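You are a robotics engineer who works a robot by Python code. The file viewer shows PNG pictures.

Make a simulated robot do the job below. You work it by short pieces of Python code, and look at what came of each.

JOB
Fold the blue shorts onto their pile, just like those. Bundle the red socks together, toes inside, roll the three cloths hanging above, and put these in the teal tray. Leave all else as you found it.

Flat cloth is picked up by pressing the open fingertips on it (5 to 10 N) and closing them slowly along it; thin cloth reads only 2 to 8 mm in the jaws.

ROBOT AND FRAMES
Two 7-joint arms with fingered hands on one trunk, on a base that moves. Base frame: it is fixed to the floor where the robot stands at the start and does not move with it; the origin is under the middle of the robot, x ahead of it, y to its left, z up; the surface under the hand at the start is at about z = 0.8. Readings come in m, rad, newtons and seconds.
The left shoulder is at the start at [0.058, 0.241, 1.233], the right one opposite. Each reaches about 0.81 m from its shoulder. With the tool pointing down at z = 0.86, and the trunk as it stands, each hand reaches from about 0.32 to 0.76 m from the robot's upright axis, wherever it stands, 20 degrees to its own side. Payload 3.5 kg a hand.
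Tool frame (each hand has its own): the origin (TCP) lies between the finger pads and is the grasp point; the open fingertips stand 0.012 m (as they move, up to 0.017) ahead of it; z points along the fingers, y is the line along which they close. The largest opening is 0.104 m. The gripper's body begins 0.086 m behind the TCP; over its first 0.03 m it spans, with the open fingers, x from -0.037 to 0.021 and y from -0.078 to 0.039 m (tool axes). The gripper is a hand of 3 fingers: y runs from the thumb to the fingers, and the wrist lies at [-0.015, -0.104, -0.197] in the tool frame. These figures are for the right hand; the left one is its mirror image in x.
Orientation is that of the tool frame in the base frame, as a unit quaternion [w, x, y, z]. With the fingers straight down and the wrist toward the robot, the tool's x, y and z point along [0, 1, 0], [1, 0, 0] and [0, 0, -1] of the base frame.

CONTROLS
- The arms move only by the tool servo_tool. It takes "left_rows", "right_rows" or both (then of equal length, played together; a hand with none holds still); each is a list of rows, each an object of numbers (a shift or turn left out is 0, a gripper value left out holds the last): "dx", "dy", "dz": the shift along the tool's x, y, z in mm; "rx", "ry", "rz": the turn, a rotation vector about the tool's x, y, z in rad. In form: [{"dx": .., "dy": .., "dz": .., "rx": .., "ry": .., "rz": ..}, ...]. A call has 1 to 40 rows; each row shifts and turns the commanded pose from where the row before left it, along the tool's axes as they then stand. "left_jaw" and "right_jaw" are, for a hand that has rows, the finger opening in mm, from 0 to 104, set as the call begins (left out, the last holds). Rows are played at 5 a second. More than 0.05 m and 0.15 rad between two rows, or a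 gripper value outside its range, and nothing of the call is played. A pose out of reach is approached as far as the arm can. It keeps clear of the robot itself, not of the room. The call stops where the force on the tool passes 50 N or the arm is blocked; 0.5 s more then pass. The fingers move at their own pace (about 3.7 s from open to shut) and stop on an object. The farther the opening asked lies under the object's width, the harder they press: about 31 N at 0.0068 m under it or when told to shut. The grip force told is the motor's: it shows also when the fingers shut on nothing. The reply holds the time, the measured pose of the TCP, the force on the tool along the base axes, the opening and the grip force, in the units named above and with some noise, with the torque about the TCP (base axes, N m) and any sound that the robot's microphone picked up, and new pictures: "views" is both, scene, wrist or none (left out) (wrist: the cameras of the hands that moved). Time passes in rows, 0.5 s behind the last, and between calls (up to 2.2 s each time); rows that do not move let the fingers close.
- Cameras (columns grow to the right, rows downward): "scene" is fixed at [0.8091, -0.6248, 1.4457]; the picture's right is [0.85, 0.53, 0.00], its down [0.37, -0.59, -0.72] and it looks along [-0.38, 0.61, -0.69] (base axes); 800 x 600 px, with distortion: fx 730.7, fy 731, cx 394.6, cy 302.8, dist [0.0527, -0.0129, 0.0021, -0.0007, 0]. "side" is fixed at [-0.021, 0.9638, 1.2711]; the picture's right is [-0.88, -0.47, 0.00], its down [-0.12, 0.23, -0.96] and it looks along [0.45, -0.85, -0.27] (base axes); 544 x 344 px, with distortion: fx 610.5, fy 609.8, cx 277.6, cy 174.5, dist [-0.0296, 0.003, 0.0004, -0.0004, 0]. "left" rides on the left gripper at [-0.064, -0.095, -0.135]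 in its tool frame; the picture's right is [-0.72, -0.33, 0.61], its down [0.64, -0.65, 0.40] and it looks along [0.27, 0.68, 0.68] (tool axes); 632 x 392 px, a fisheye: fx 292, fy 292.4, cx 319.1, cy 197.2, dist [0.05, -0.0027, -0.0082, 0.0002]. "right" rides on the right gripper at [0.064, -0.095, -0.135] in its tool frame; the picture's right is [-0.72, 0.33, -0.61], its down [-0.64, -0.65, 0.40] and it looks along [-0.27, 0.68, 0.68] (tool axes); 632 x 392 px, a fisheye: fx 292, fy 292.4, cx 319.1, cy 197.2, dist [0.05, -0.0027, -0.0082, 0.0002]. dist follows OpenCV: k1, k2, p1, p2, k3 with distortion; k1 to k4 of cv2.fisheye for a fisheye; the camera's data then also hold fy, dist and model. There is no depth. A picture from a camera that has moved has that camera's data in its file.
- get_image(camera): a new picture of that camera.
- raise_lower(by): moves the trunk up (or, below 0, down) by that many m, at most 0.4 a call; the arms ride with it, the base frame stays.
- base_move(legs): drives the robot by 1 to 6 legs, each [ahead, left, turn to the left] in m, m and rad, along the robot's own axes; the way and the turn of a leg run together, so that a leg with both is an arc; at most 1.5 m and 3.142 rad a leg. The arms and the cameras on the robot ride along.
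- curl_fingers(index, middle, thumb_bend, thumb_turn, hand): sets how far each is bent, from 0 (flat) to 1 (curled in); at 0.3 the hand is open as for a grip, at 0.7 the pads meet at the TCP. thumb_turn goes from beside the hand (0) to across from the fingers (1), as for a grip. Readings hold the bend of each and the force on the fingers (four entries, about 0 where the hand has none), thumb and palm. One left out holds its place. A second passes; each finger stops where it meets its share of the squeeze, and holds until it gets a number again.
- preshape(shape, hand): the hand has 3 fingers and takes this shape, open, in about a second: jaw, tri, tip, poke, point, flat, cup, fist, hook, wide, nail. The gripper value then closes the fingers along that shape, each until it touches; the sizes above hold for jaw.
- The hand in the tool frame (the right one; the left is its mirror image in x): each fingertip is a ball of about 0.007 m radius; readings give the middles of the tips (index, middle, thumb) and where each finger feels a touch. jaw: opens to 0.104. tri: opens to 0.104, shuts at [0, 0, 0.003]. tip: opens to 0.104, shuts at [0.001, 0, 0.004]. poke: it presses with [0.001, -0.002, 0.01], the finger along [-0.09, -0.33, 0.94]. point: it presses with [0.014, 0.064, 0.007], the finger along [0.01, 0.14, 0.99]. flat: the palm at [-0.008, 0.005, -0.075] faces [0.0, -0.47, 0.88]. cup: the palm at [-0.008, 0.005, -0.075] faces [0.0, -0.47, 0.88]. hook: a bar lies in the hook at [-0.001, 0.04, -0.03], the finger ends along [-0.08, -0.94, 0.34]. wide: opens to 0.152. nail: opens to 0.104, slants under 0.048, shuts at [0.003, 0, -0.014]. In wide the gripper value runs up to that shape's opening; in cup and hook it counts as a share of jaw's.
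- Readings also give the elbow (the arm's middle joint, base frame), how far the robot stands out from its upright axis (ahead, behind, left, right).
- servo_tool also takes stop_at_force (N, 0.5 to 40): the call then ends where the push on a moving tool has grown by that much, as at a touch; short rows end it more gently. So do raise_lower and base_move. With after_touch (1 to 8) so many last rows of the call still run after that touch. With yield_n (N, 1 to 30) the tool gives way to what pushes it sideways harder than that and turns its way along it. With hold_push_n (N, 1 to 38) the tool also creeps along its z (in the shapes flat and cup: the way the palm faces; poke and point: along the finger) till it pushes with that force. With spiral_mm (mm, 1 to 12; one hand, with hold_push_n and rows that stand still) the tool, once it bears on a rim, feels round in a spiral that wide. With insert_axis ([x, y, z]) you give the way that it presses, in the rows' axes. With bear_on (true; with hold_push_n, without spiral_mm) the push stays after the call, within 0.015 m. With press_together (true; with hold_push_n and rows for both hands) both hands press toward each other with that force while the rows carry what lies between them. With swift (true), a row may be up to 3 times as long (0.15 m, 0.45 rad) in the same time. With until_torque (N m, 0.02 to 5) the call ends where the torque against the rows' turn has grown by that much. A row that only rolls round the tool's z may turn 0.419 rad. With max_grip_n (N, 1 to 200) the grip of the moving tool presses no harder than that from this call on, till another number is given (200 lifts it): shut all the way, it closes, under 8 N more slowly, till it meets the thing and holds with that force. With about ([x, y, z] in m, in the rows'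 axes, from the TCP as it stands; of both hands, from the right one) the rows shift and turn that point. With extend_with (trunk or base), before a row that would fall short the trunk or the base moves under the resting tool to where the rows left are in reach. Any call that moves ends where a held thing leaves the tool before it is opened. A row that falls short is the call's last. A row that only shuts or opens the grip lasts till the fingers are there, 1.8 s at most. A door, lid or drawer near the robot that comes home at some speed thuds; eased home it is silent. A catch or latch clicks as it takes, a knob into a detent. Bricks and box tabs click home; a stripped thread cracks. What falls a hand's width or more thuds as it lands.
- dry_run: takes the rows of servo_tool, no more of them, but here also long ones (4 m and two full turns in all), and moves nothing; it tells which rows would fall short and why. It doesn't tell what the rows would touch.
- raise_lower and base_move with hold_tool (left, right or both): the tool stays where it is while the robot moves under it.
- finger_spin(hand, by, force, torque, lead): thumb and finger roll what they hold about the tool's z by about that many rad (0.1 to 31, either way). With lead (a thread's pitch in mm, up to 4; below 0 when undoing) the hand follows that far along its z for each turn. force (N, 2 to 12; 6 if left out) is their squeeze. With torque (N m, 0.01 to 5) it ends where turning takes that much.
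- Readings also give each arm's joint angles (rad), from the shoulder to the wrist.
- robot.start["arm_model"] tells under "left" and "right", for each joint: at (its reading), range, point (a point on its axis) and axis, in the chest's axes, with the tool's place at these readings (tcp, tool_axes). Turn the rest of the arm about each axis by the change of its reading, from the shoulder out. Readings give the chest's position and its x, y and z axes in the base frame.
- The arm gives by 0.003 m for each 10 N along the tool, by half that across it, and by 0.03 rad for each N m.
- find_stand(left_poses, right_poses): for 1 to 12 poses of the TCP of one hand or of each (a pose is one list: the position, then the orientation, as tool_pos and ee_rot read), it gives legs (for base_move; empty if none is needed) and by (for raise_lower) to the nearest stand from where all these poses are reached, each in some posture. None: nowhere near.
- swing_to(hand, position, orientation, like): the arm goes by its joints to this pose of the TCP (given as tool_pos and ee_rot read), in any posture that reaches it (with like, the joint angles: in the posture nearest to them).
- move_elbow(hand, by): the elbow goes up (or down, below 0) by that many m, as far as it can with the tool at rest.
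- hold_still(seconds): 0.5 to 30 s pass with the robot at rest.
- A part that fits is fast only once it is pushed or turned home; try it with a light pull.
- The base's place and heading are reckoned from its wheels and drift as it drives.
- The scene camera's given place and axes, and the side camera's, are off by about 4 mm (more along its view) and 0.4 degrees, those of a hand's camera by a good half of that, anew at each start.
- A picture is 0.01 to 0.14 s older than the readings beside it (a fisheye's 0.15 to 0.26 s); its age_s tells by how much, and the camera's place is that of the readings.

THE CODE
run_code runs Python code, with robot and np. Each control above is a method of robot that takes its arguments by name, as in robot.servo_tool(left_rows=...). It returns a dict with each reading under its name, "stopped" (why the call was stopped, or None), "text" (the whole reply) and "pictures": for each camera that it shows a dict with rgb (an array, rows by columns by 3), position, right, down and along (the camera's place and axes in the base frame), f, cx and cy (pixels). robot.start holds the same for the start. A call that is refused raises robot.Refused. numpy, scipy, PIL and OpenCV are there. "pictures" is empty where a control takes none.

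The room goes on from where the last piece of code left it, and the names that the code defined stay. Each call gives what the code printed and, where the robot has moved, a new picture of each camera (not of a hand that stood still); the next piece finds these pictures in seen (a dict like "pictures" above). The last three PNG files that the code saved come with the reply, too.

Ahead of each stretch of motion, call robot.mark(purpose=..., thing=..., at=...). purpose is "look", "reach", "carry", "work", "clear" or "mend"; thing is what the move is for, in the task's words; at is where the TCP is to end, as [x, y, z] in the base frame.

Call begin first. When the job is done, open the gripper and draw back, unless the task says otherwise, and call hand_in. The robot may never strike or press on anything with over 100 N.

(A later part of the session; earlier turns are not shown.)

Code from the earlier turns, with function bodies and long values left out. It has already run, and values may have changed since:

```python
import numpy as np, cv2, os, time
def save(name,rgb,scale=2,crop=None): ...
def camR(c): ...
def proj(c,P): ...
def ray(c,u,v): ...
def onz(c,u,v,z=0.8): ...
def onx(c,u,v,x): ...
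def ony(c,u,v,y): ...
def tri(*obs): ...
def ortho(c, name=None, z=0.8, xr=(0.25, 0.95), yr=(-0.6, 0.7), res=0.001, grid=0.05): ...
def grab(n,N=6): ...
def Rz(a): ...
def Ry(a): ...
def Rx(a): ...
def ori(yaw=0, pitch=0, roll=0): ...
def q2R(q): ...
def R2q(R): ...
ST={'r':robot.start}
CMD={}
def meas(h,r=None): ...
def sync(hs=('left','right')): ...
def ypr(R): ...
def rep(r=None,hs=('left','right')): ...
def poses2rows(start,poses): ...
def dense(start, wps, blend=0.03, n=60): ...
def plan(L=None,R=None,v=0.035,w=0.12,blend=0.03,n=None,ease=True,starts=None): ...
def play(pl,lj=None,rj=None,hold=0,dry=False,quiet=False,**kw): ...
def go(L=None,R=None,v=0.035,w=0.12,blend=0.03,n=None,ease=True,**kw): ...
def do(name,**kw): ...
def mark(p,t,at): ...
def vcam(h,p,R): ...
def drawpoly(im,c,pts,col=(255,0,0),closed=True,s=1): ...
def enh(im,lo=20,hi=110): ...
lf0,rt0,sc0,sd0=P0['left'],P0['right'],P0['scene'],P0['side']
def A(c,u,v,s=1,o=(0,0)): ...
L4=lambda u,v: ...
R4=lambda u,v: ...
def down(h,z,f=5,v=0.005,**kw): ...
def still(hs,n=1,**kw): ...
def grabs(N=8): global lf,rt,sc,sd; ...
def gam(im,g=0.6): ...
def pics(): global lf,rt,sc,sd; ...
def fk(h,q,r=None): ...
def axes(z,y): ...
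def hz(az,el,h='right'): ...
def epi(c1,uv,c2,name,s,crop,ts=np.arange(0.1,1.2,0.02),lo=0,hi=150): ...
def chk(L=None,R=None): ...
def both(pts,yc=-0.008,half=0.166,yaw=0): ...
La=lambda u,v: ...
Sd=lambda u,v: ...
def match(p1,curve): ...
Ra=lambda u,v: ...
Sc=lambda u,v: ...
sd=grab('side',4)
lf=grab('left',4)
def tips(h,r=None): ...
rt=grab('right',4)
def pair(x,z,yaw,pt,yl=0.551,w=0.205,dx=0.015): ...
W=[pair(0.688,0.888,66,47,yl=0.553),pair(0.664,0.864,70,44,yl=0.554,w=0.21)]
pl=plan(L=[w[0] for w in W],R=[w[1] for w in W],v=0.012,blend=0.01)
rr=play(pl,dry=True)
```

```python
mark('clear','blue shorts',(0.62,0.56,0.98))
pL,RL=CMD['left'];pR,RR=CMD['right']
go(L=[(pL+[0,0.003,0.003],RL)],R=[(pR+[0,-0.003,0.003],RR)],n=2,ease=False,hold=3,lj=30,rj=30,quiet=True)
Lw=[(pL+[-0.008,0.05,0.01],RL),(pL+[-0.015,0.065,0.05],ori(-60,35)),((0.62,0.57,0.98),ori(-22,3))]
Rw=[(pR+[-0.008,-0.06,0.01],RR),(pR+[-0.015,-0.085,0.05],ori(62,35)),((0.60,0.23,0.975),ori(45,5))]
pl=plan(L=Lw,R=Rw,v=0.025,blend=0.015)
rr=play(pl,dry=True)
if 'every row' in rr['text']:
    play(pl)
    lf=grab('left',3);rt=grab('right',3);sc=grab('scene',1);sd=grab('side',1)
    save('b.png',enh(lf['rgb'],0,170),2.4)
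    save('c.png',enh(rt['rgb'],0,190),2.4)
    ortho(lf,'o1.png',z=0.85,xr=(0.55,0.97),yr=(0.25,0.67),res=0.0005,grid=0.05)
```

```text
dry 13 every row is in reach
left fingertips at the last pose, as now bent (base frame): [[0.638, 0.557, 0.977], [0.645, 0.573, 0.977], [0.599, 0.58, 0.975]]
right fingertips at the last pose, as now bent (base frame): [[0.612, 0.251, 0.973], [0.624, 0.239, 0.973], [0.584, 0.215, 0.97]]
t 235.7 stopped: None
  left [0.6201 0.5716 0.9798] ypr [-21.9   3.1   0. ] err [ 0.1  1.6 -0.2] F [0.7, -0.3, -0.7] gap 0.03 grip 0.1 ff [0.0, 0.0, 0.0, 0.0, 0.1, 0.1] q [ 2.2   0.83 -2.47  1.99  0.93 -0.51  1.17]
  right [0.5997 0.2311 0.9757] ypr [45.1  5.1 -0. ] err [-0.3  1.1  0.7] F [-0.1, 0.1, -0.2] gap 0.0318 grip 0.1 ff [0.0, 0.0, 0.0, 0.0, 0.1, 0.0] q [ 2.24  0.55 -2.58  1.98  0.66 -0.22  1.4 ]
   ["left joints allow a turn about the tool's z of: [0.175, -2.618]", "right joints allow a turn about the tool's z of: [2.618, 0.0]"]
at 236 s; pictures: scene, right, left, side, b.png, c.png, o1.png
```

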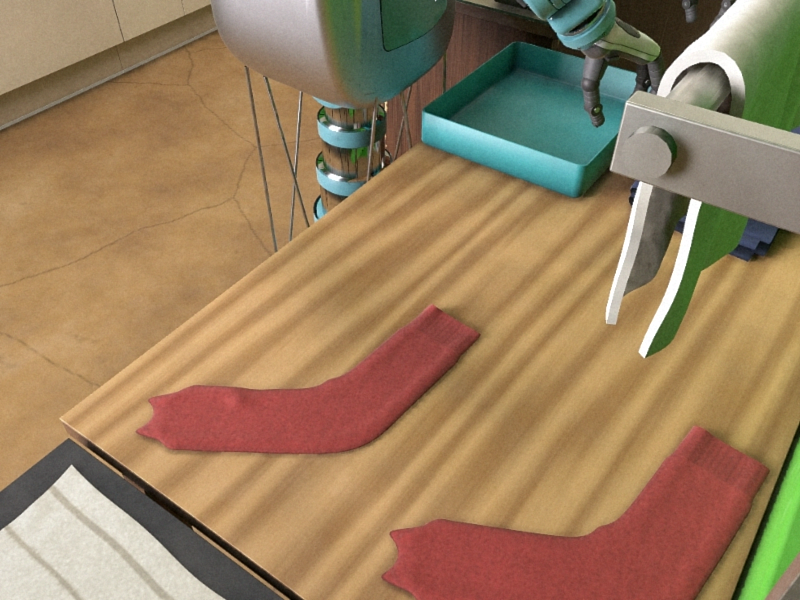

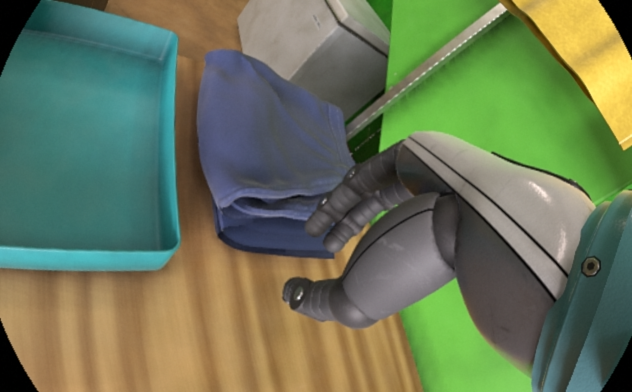

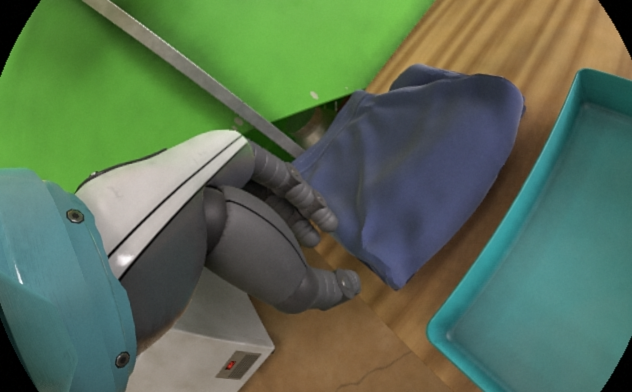

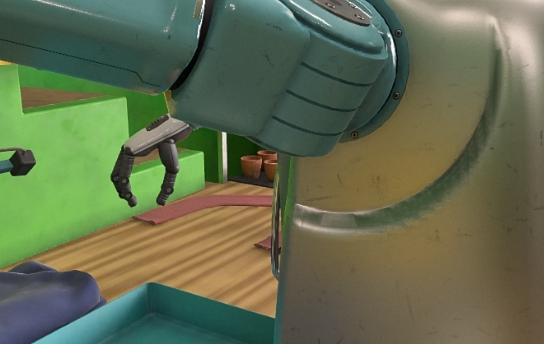

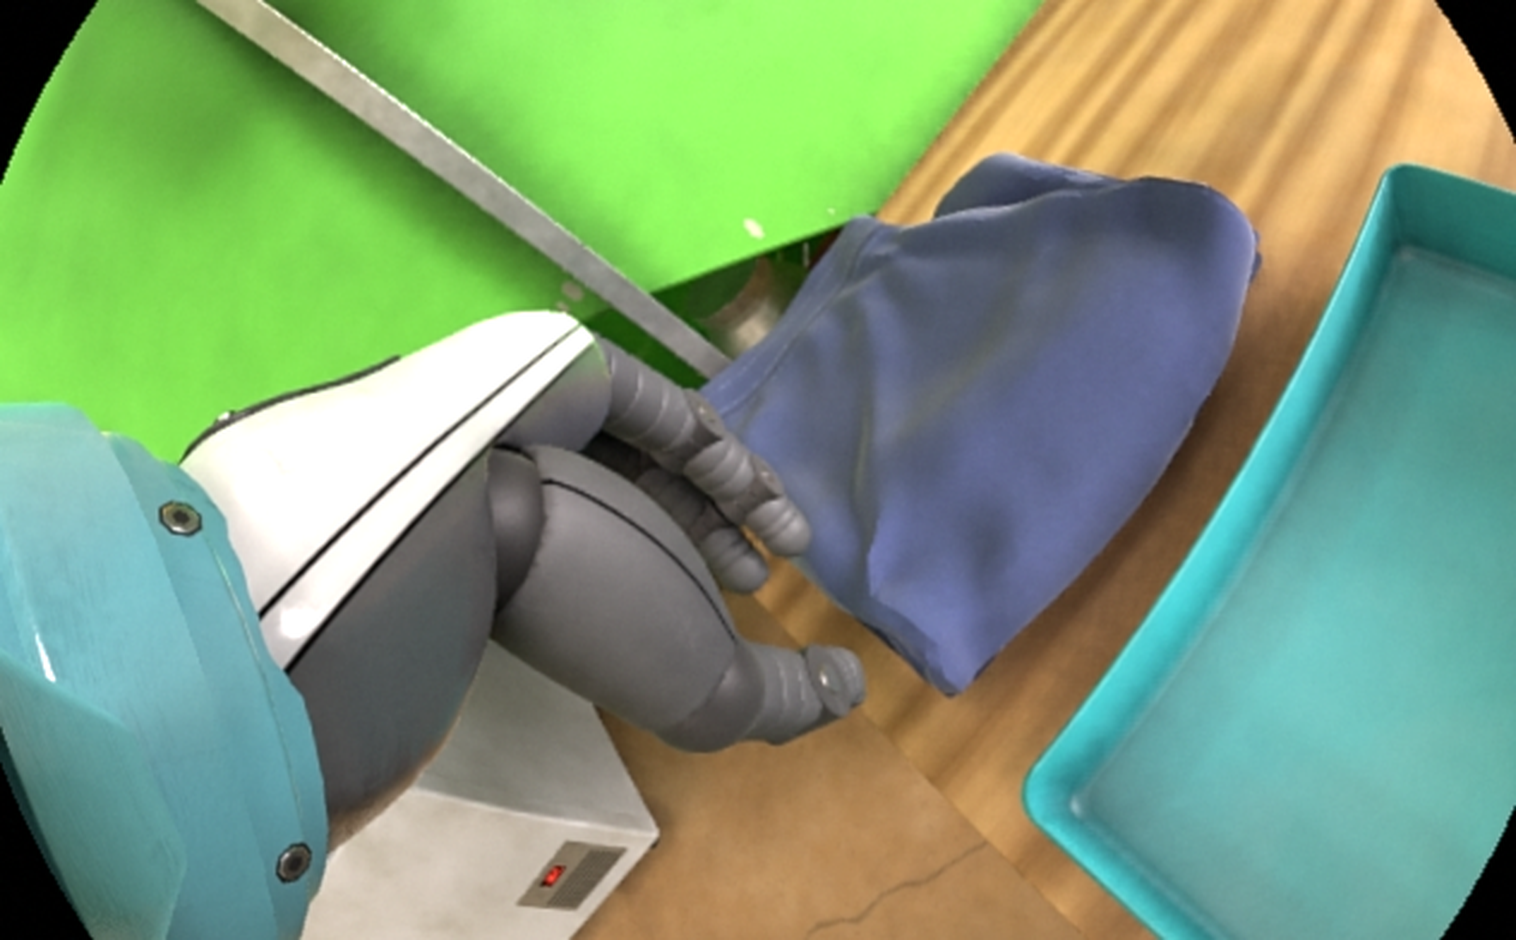

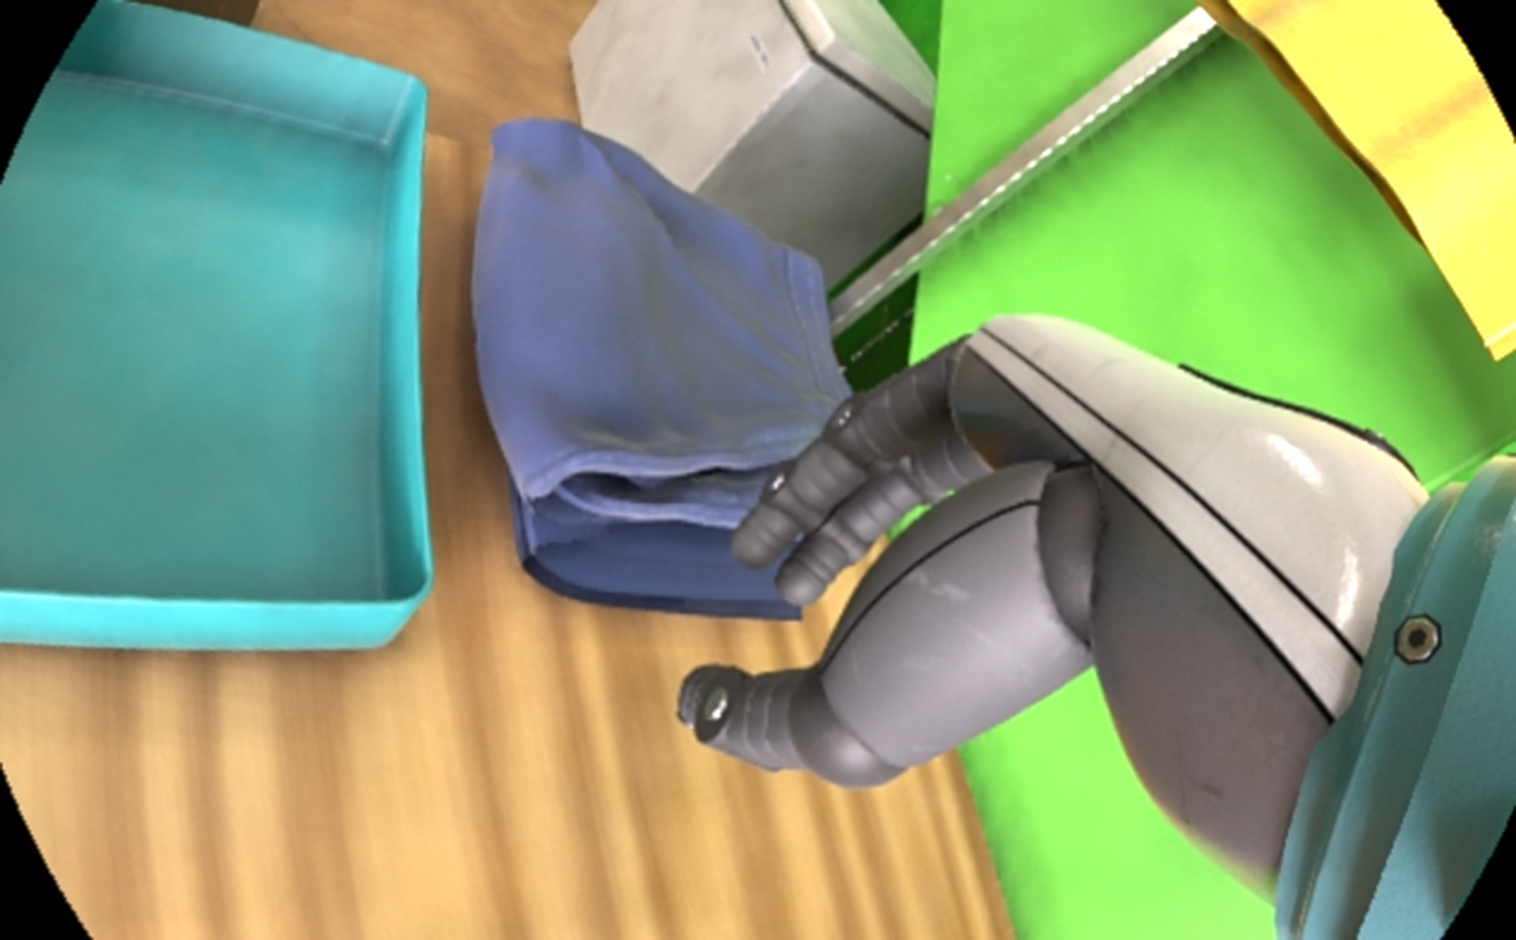

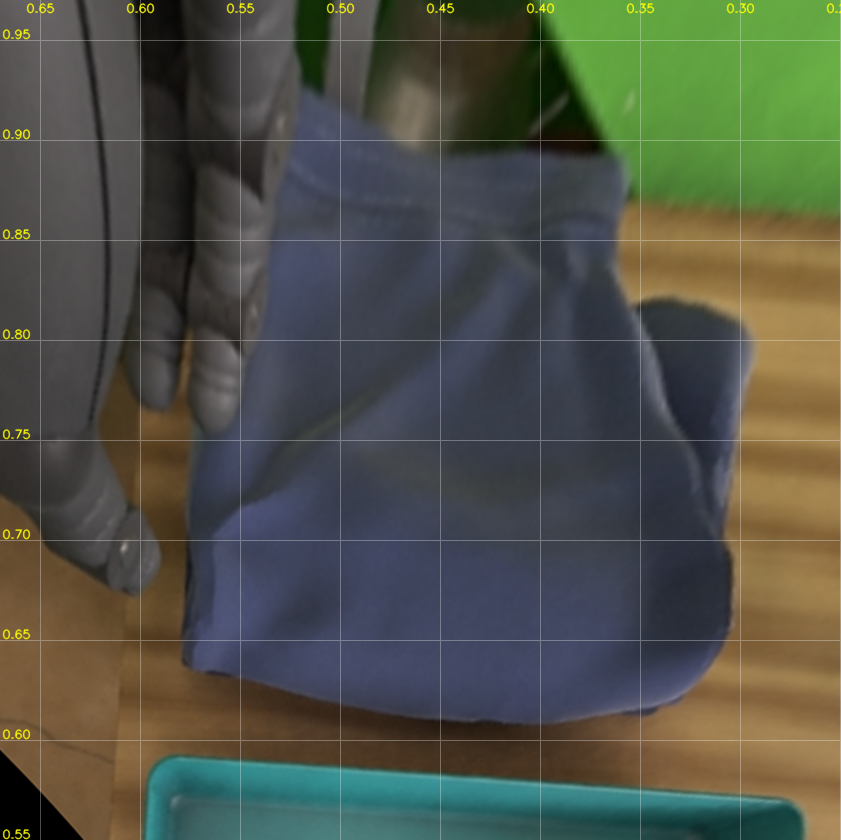

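```python
print(tri((lf,955/2.4,692/2.4),(rt,497/2.4,133/2.4)))
print(tri((lf,872/2.4,585/2.4),(rt,580/2.4,127/2.4)))
# dense stereo: photo-consistency over height
def heights(c1,c2,xr,yr,zs,res=0.002,win=13):
    best=[]
    for z in zs:
        a=ortho(c1,None,z=z,xr=xr,yr=yr,res=res,grid=0).astype(np.float32).mean(2);b=ortho(c2,None,z=z,xr=xr,yr=yr,res=res,grid=0).astype(np.float32).mean(2)
        f=lambda x:cv2.blur(x,(win,win))
        a=a-f(a);b=b-f(b)
        best.append(f(a*b)/np.sqrt(f(a*a)*f(b*b)+1e-3))
    best=np.array(best);return zs[best.argmax(0)],best.max(0)
H,Q=heights(lf,rt,(0.6,0.92),(0.28,0.6),np.arange(0.82,0.9,0.002),win=21)
np.set_printoptions(linewidth=200)
print(np.where(Q>0.6,(H-0.8)*1000,0)[5::10,5::10].astype(int))
save('a.png',enh(sd['rgb'],0,160),8,(0,240,150,344))
ortho(rt,'o1.png',z=0.85,xr=(0.55,0.97),yr=(0.25,0.67),res=0.0005,grid=0.05)
save('b.png',enh(rt['rgb'],0,190),7,(180,150,370,270))
```

```text
(array([0.6366, 0.5757, 0.8506]), [0.0005, 0.0005])
(array([0.676 , 0.5585, 0.8848]), [0.0011, 0.0011])
[[61  0  0  0  0  0  0  0 47 75 73 73  0  0  0  0]
 [ 0  0  0  0 55  0  0  0 49 75 73 73  0  0  0  0]
 [47  0  0  0 57  0  0 55 49 75 75 77  0  0  0  0]
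 [ 0  0  0  0  0  0 45 49 61 75  0  0  0  0  0  0]
 [ 0  0  0  0  0 95 47 49 49  0  0  0  0  0  0  0]
 [ 0  0  0  0 59 47 49 49 51 51 25 25  0  0  0  0]
 [ 0  0  0  0  0 47 49 49 51 53 55 23  0  0 19  0]
 [ 0  0  0  0 57 51 51 51 51 53 57 61  0  0  0  0]
 [ 0  0  0  0 63 53 53 53  0  0 61 63  0  0  0  0]
 [ 0  0  0  0 65  0  0  0 19 53  0  0  0  0  0  0]
 [ 0  0 71 71 69  0  0  0 33 53 53 89  0  0  0  0]
 [ 0  0 73 71  0 69 71  0  0  0 59 27 79  0  0  0]
 [ 0  0  0 61 63 67 69  0 71  0 63 69 81  0 61 43]
 [ 0  0  0 61 61 31 37 19 19 19 61 65 81  0  0  0]
 [ 0  0 69 61 59 57 61 57 51 51 19 21  0  0  0  0]
 [ 0  0  0 75 71 61 65 69 69 19 21 23 25  0  0  0]]
at 236 s; pictures: a.png, o1.png, b.png
```

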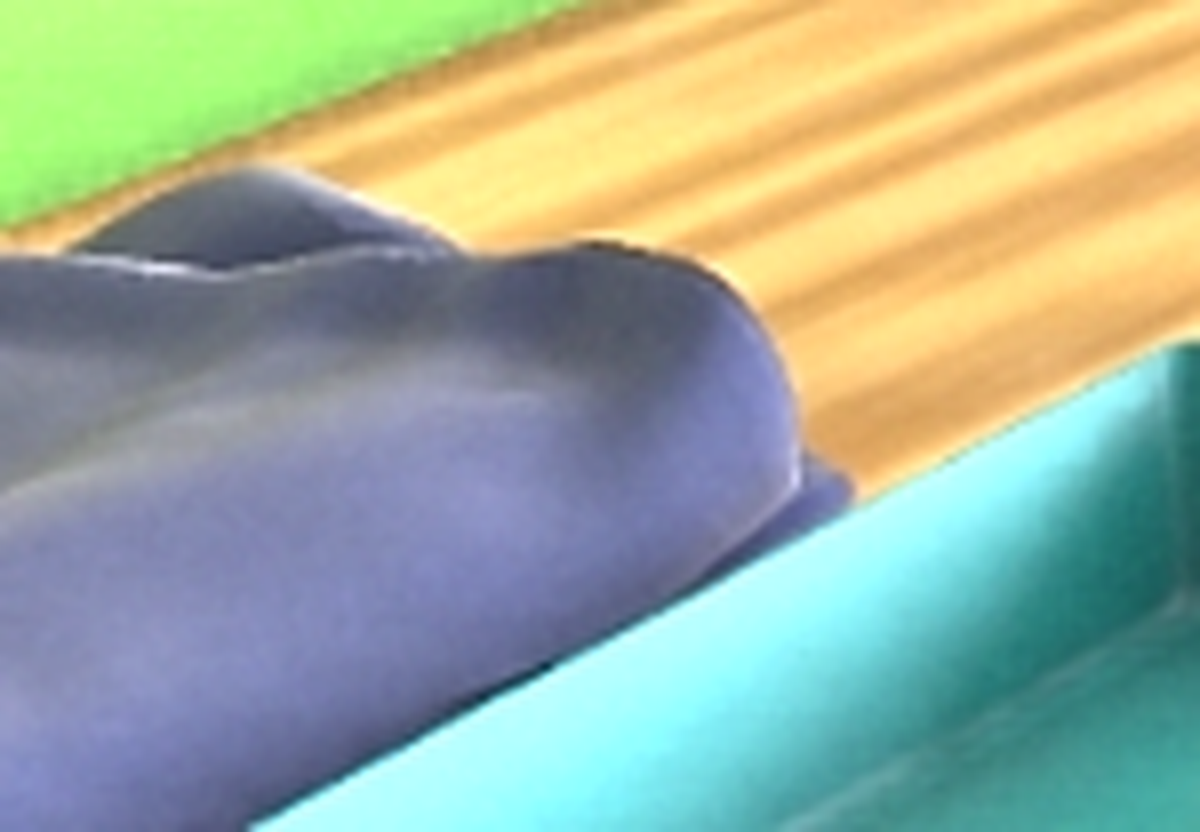

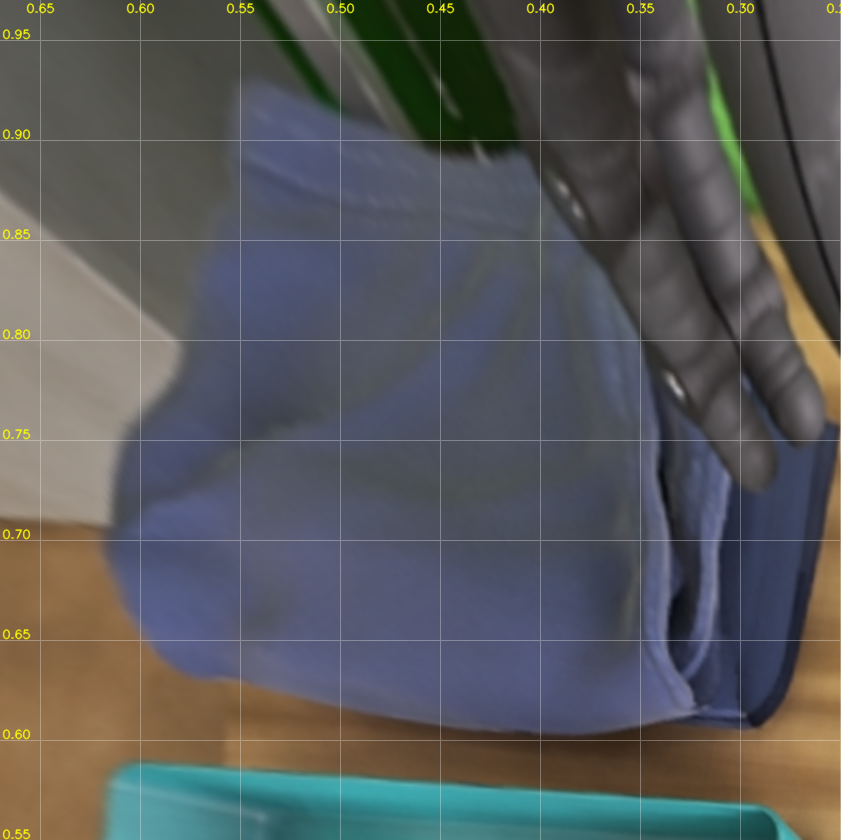

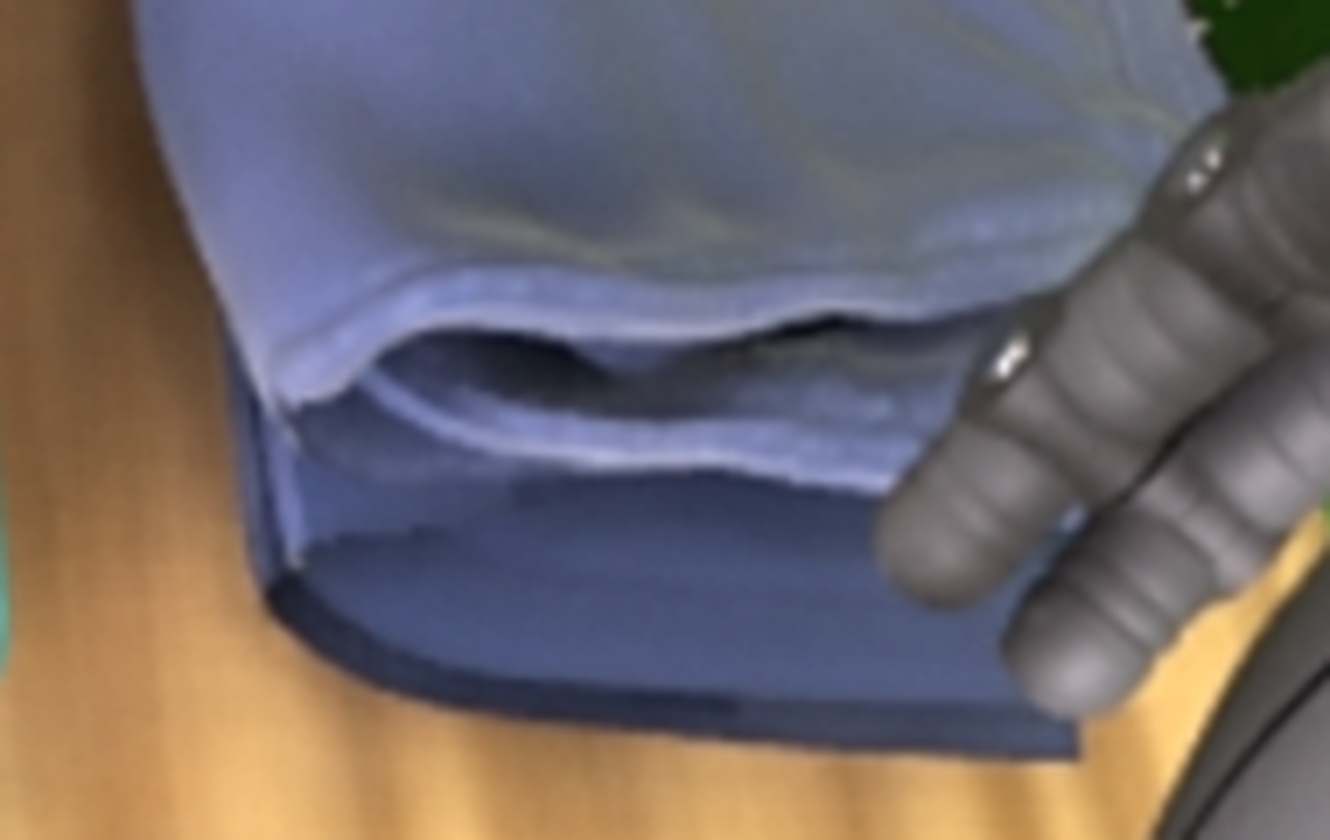

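```python
RL=ori(-88,3);RR=ori(80,3)
Lw=[((0.658,0.53,0.925),ori(-80,3)),((0.662,0.521,0.885),RL),((0.662,0.521,0.852),RL)]
Rw=[((0.648,0.365,0.925),ori(75,3)),((0.654,0.381,0.885),RR),((0.654,0.381,0.852),RR)]
pl=plan(L=Lw,R=Rw,v=0.025,blend=0.02)
rr=play(pl,dry=True)
if 'every row' in rr['text']:
    mark('work','blue shorts',(0.662,0.521,0.84))
    play(pl,lj=60,rj=60)
    still(('left','right'),7,hold_push_n=9)
    print(tips('left').round(3),tips('right').round(3))
    pics()
    save('b.png',enh(lf['rgb'],0,170),2.2)
    save('c.png',enh(rt['rgb'],0,190),2.2)
```

```text
dry 13 every row is in reach
left fingertips at the last pose, as now bent (base frame): [[0.657, 0.499, 0.849], [0.674, 0.5, 0.849], [0.661, 0.544, 0.848]]
right fingertips at the last pose, as now bent (base frame): [[0.652, 0.404, 0.849], [0.669, 0.401, 0.849], [0.65, 0.359, 0.848]]
t 239.0 stopped: None
  left [0.6611 0.5218 0.8535] ypr [-88.4   3.    0.2] err [-0.9  0.8  1.5] F [0.0, 0.0, 5.0] gap 0.0588 grip 0.2 ff [0.0, 0.0, 0.1, 0.0, 0.0, 0.1] q [ 1.4   0.5  -1.76  0.89  2.35 -0.99 -1.52]
  right [0.6537 0.3826 0.8538] ypr [80.   3.3 -0.1] err [-0.3  1.6  1.8] F [-1.5, 0.3, 5.5] gap 0.0577 grip 0.2 ff [0.1, 0.1, 0.1, 0.0, 0.0, 0.0] q [ 1.4   0.16 -1.79  0.95  2.07 -0.66 -0.92]
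   ["left joints allow a turn about the tool's z of: [0.349, -0.698]", "right joints allow a turn about the tool's z of: [0.175, -0.349]"]
t 240.9 stopped: None
  left [0.6614 0.5218 0.8521] ypr [-88.4   3.    0.3] err [-0.6  0.8  0.1] F [-1.8, 0.8, 8.6] gap 0.0599 grip 0.1 ff [0.0, 0.0, 0.0, 0.0, 0.0, 0.0] q [ 1.4   0.49 -1.76  0.88  2.35 -0.99 -1.52]
  right [0.6534 0.3831 0.8522] ypr [79.9  3.4 -0.3] err [-0.6  2.1  0.2] F [-1.6, -0.2, 8.0] gap 0.0588 grip 0.1 ff [0.1, 0.0, 0.0, 0.0, 0.0, 0.1] q [ 1.4   0.16 -1.78  0.95  2.07 -0.66 -0.92]
   ["left joints allow a turn about the tool's z of: [0.349, -0.698]", "right joints allow a turn about the tool's z of: [0.175, -0.349]"]
[[0.657 0.485 0.85 ]
 [0.674 0.485 0.85 ]
 [0.66  0.56  0.847]] [[0.654 0.421 0.85 ]
 [0.671 0.418 0.85 ]
 [0.647 0.346 0.848]]
at 241 s; pictures: scene, right, left, side, b.png, c.png
```

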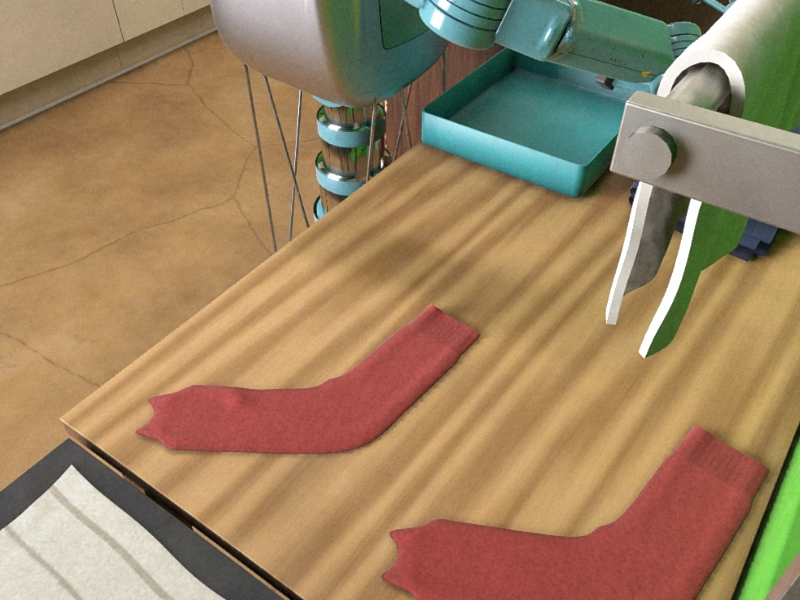

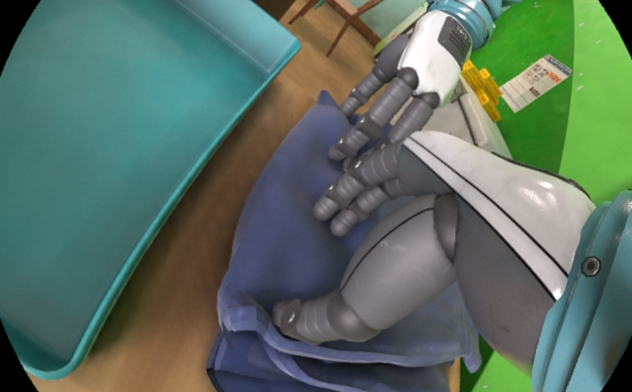

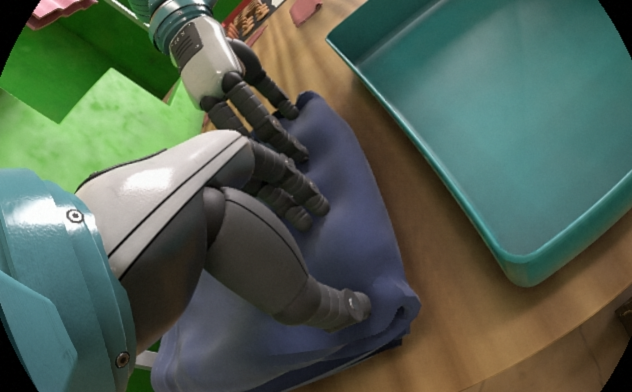

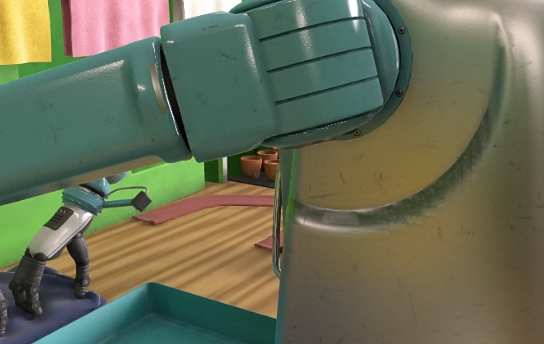

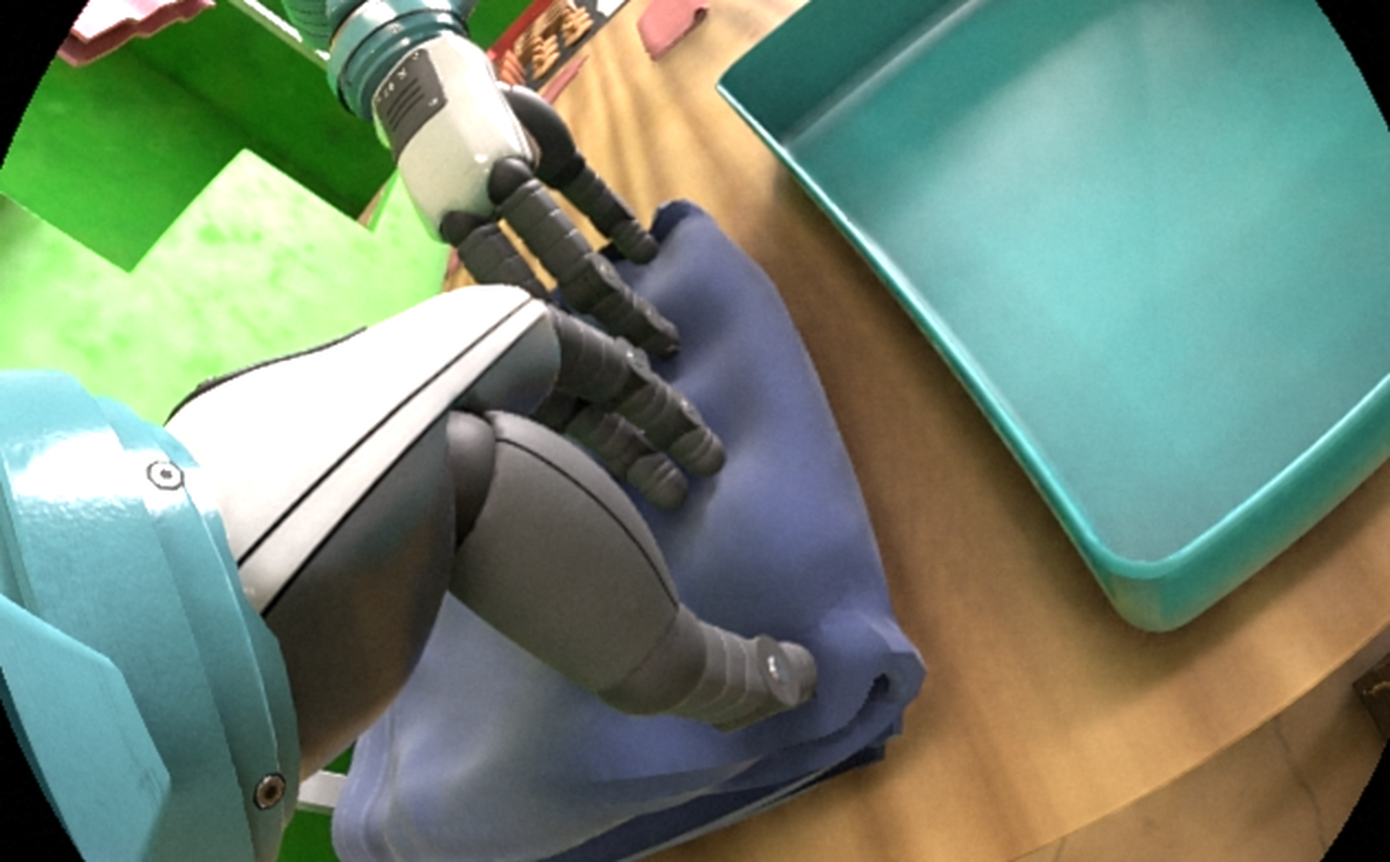

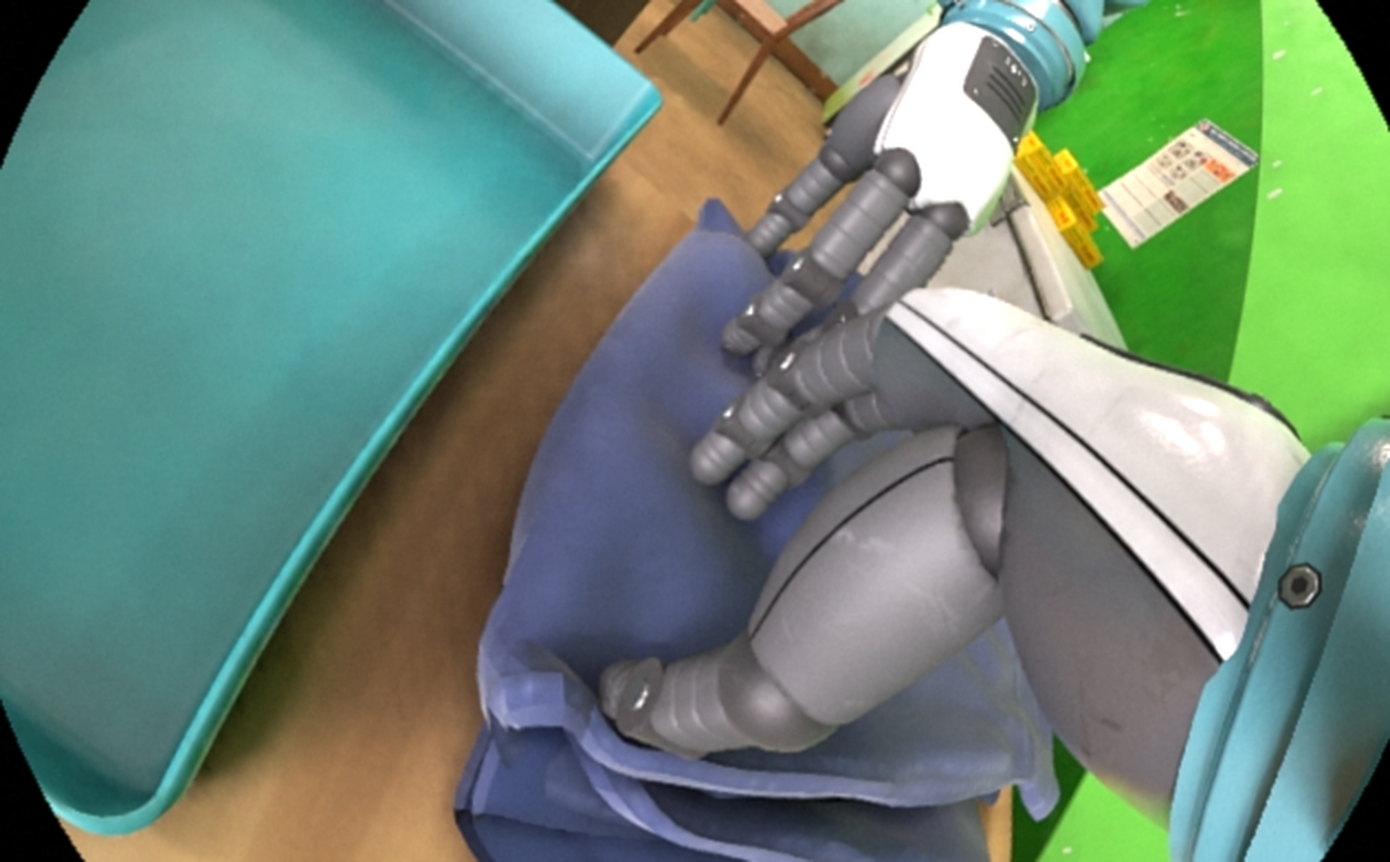

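```python
am=robot.start['arm_model']
import pprint
pprint.pprint(am['right'],width=160)
sc=grab('scene',3)
ortho(sc,'o1.png',z=0.803,xr=(0.22,0.95),yr=(-0.48,0.1),res=0.0007,grid=0.05)
```

```text
{'at': [0.44401, 0.65048, -0.20176, 2.48692, 0.5702, -1.93033, 0.66462],
 'axis': [[0.0, -1.0, 0.0],
          [-0.903, 0.0, -0.4296],
          [0.3418, -0.6056, -0.7186],
          [-0.0739, -0.7797, 0.6218],
          [0.2992, 0.5775, 0.7596],
          [0.4514, -0.787, 0.4205],
          [0.6816, 0.0, -0.7317]],
 'point': [[0.02, -0.1735, 0.0],
           [0.02, -0.2405, 0.0],
           [0.0509, -0.2953, -0.065],
           [0.15, -0.4186, -0.2078],
           [0.204, -0.3741, -0.1456],
           [0.2607, -0.2648, -0.0018],
           [0.2981, -0.2648, -0.042]],
 'range': [[-1.15192, 2.96706], [-0.40143, 2.56563], [-2.56563, 2.56563], [0.03491, 2.51327], [-2.86234, 2.86234], [-2.00713, 2.00713], [-3.00197, 3.00197]],
 'slides': [False, False, False, False, False, False, False],
 'tcp': [0.385, -0.2497, -0.1871],
 'tool_axes': [[-0.0001, 1.0, -0.0001], [0.9946, 0.0001, 0.104], [0.104, -0.0001, -0.9946]]}
at 241 s; pictures: o1.png
```

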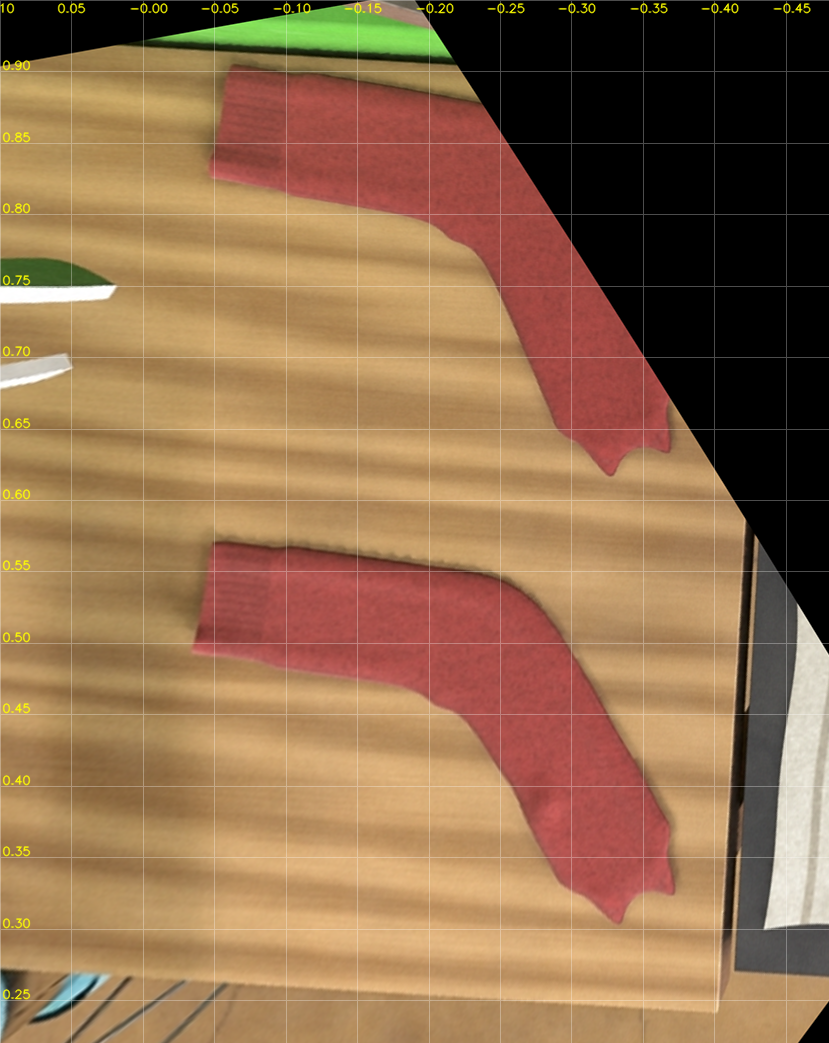

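```python
sync()
pL,RL=CMD['left'];pR,RR=CMD['right']
Lw=[(pL+[0,0.003,0.045],RL),((0.66,0.57,0.945),ori(-45,5)),((0.68,0.63,0.97),ori(0,8))]
Rw=[(pR+[0,-0.003,0.045],RR),((0.65,0.34,0.945),ori(65,5)),((0.64,0.29,0.97),ori(46,6))]
pl=plan(L=Lw,R=Rw,v=0.03,w=0.14,blend=0.02)
rr=play(pl,dry=True)
print('belly',ony(sd0,425,242,0.04))
if 'every row' in rr['text']:
    mark('clear','blue shorts',(0.68,0.63,0.97))
    play(pl,lj=50,rj=50)
    lf=grab('left',3);rt=grab('right',3);sd=grab('side',1)
    save('b.png',enh(lf['rgb'],0,170),2.4)
    save('c.png',enh(rt['rgb'],0,190),2.4)
    save('a.png',enh(sd['rgb'],0,160),8,(0,240,150,344))
    H,Q=heights(lf,rt,(0.6,0.92),(0.28,0.6),np.arange(0.82,0.9,0.002),win=21)
    print(np.where(Q>0.6,(H-0.8)*1000,0)[5::10,5::10].astype(int))
```

```text
dry 14 every row is in reach
left fingertips at the last pose, as now bent (base frame): [[0.717, 0.624, 0.967], [0.717, 0.641, 0.968], [0.643, 0.63, 0.958]]
right fingertips at the last pose, as now bent (base frame): [[0.663, 0.32, 0.966], [0.675, 0.308, 0.966], [0.615, 0.262, 0.96]]
belly [0.1984 0.04   0.9052]
t 242.6 stopped: stopped in row 4 (left hand): the held thing left the tool; the commanded pose is now the measured one
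  left [0.6616 0.5371 0.9067] ypr [-76.4   3.3   0.2] err [-18.4 -92.9 -63.3] F [1.4, -0.5, -0.8] gap 0.0448 grip 0.1 ff [0.1, 0.0, 0.1, 0.1, 0.1, 0.0] q [ 1.54  0.68 -1.82  1.21  2.28 -0.82 -1.19]
  right [0.6535 0.3684 0.9062] ypr [76.   3.5 -0.1] err [ 13.5  78.4 -63.8] F [-0.4, -0.1, -0.3] gap 0.044 grip 0.0 ff [0.0, 0.0, 0.1, 0.0, 0.0, 0.0] q [ 1.54  0.28 -1.83  1.18  1.99 -0.62 -0.66]
   ["left joints allow a turn about the tool's z of: [0.698, -0.524]", "right joints allow a turn about the tool's z of: [0.175, -0.524]", 'stopped in row 4 (left hand): the held thing left the tool; the commanded pose is now the measured one']
[[ 0  0  0  0  0  0  0  0  0  0  0  0 21  0 99  0]
 [ 0  0  0  0 49  0  0  0  0  0  0  0  0  0 99  0]
 [ 0  0  0  0 57  0  0  0  0  0  0  0  0  0 97  0]
 [ 0  0  0  0  0 63  0  0  0  0  0  0  0  0 95  0]
 [ 0  0  0  0  0  0  0  0  0  0  0  0  0  0  0  0]
 [ 0  0  0  0  0  0  0  0  0  0  0  0  0  0  0  0]
 [ 0  0  0  0  0  0  0  0  0  0  0  0  0  0  0  0]
 [ 0  0  0  0  0  0  0  0  0  0  0  0  0  0  0  0]
 [ 0  0  0  0  0  0  0  0  0  0  0  0  0  0  0  0]
 [ 0  0  0  0  0  0  0  0  0  0  0  0  0  0  0 19]
 [ 0  0  0  0  0  0  0  0  0  0  0  0  0  0  0 19]
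 [ 0  0  0  0  0  0  0  0  0  0  0  0  0  0  0 19]
 [ 0  0  0  0  0  0  0  0  0  0 59  0  0  0  0  0]
 [ 0  0  0  0 59  0  0 19 19 25  0 57 37  0  0  0]
 [91  0  0 39 41 41 43 51 51 53 19 19  0  0  0 31]
 [ 0  0  0 39 39 41 43 53 51 49 19 19 27  0 25 27]]
at 243 s; pictures: scene, right, left, side, b.png, c.png, a.png
```

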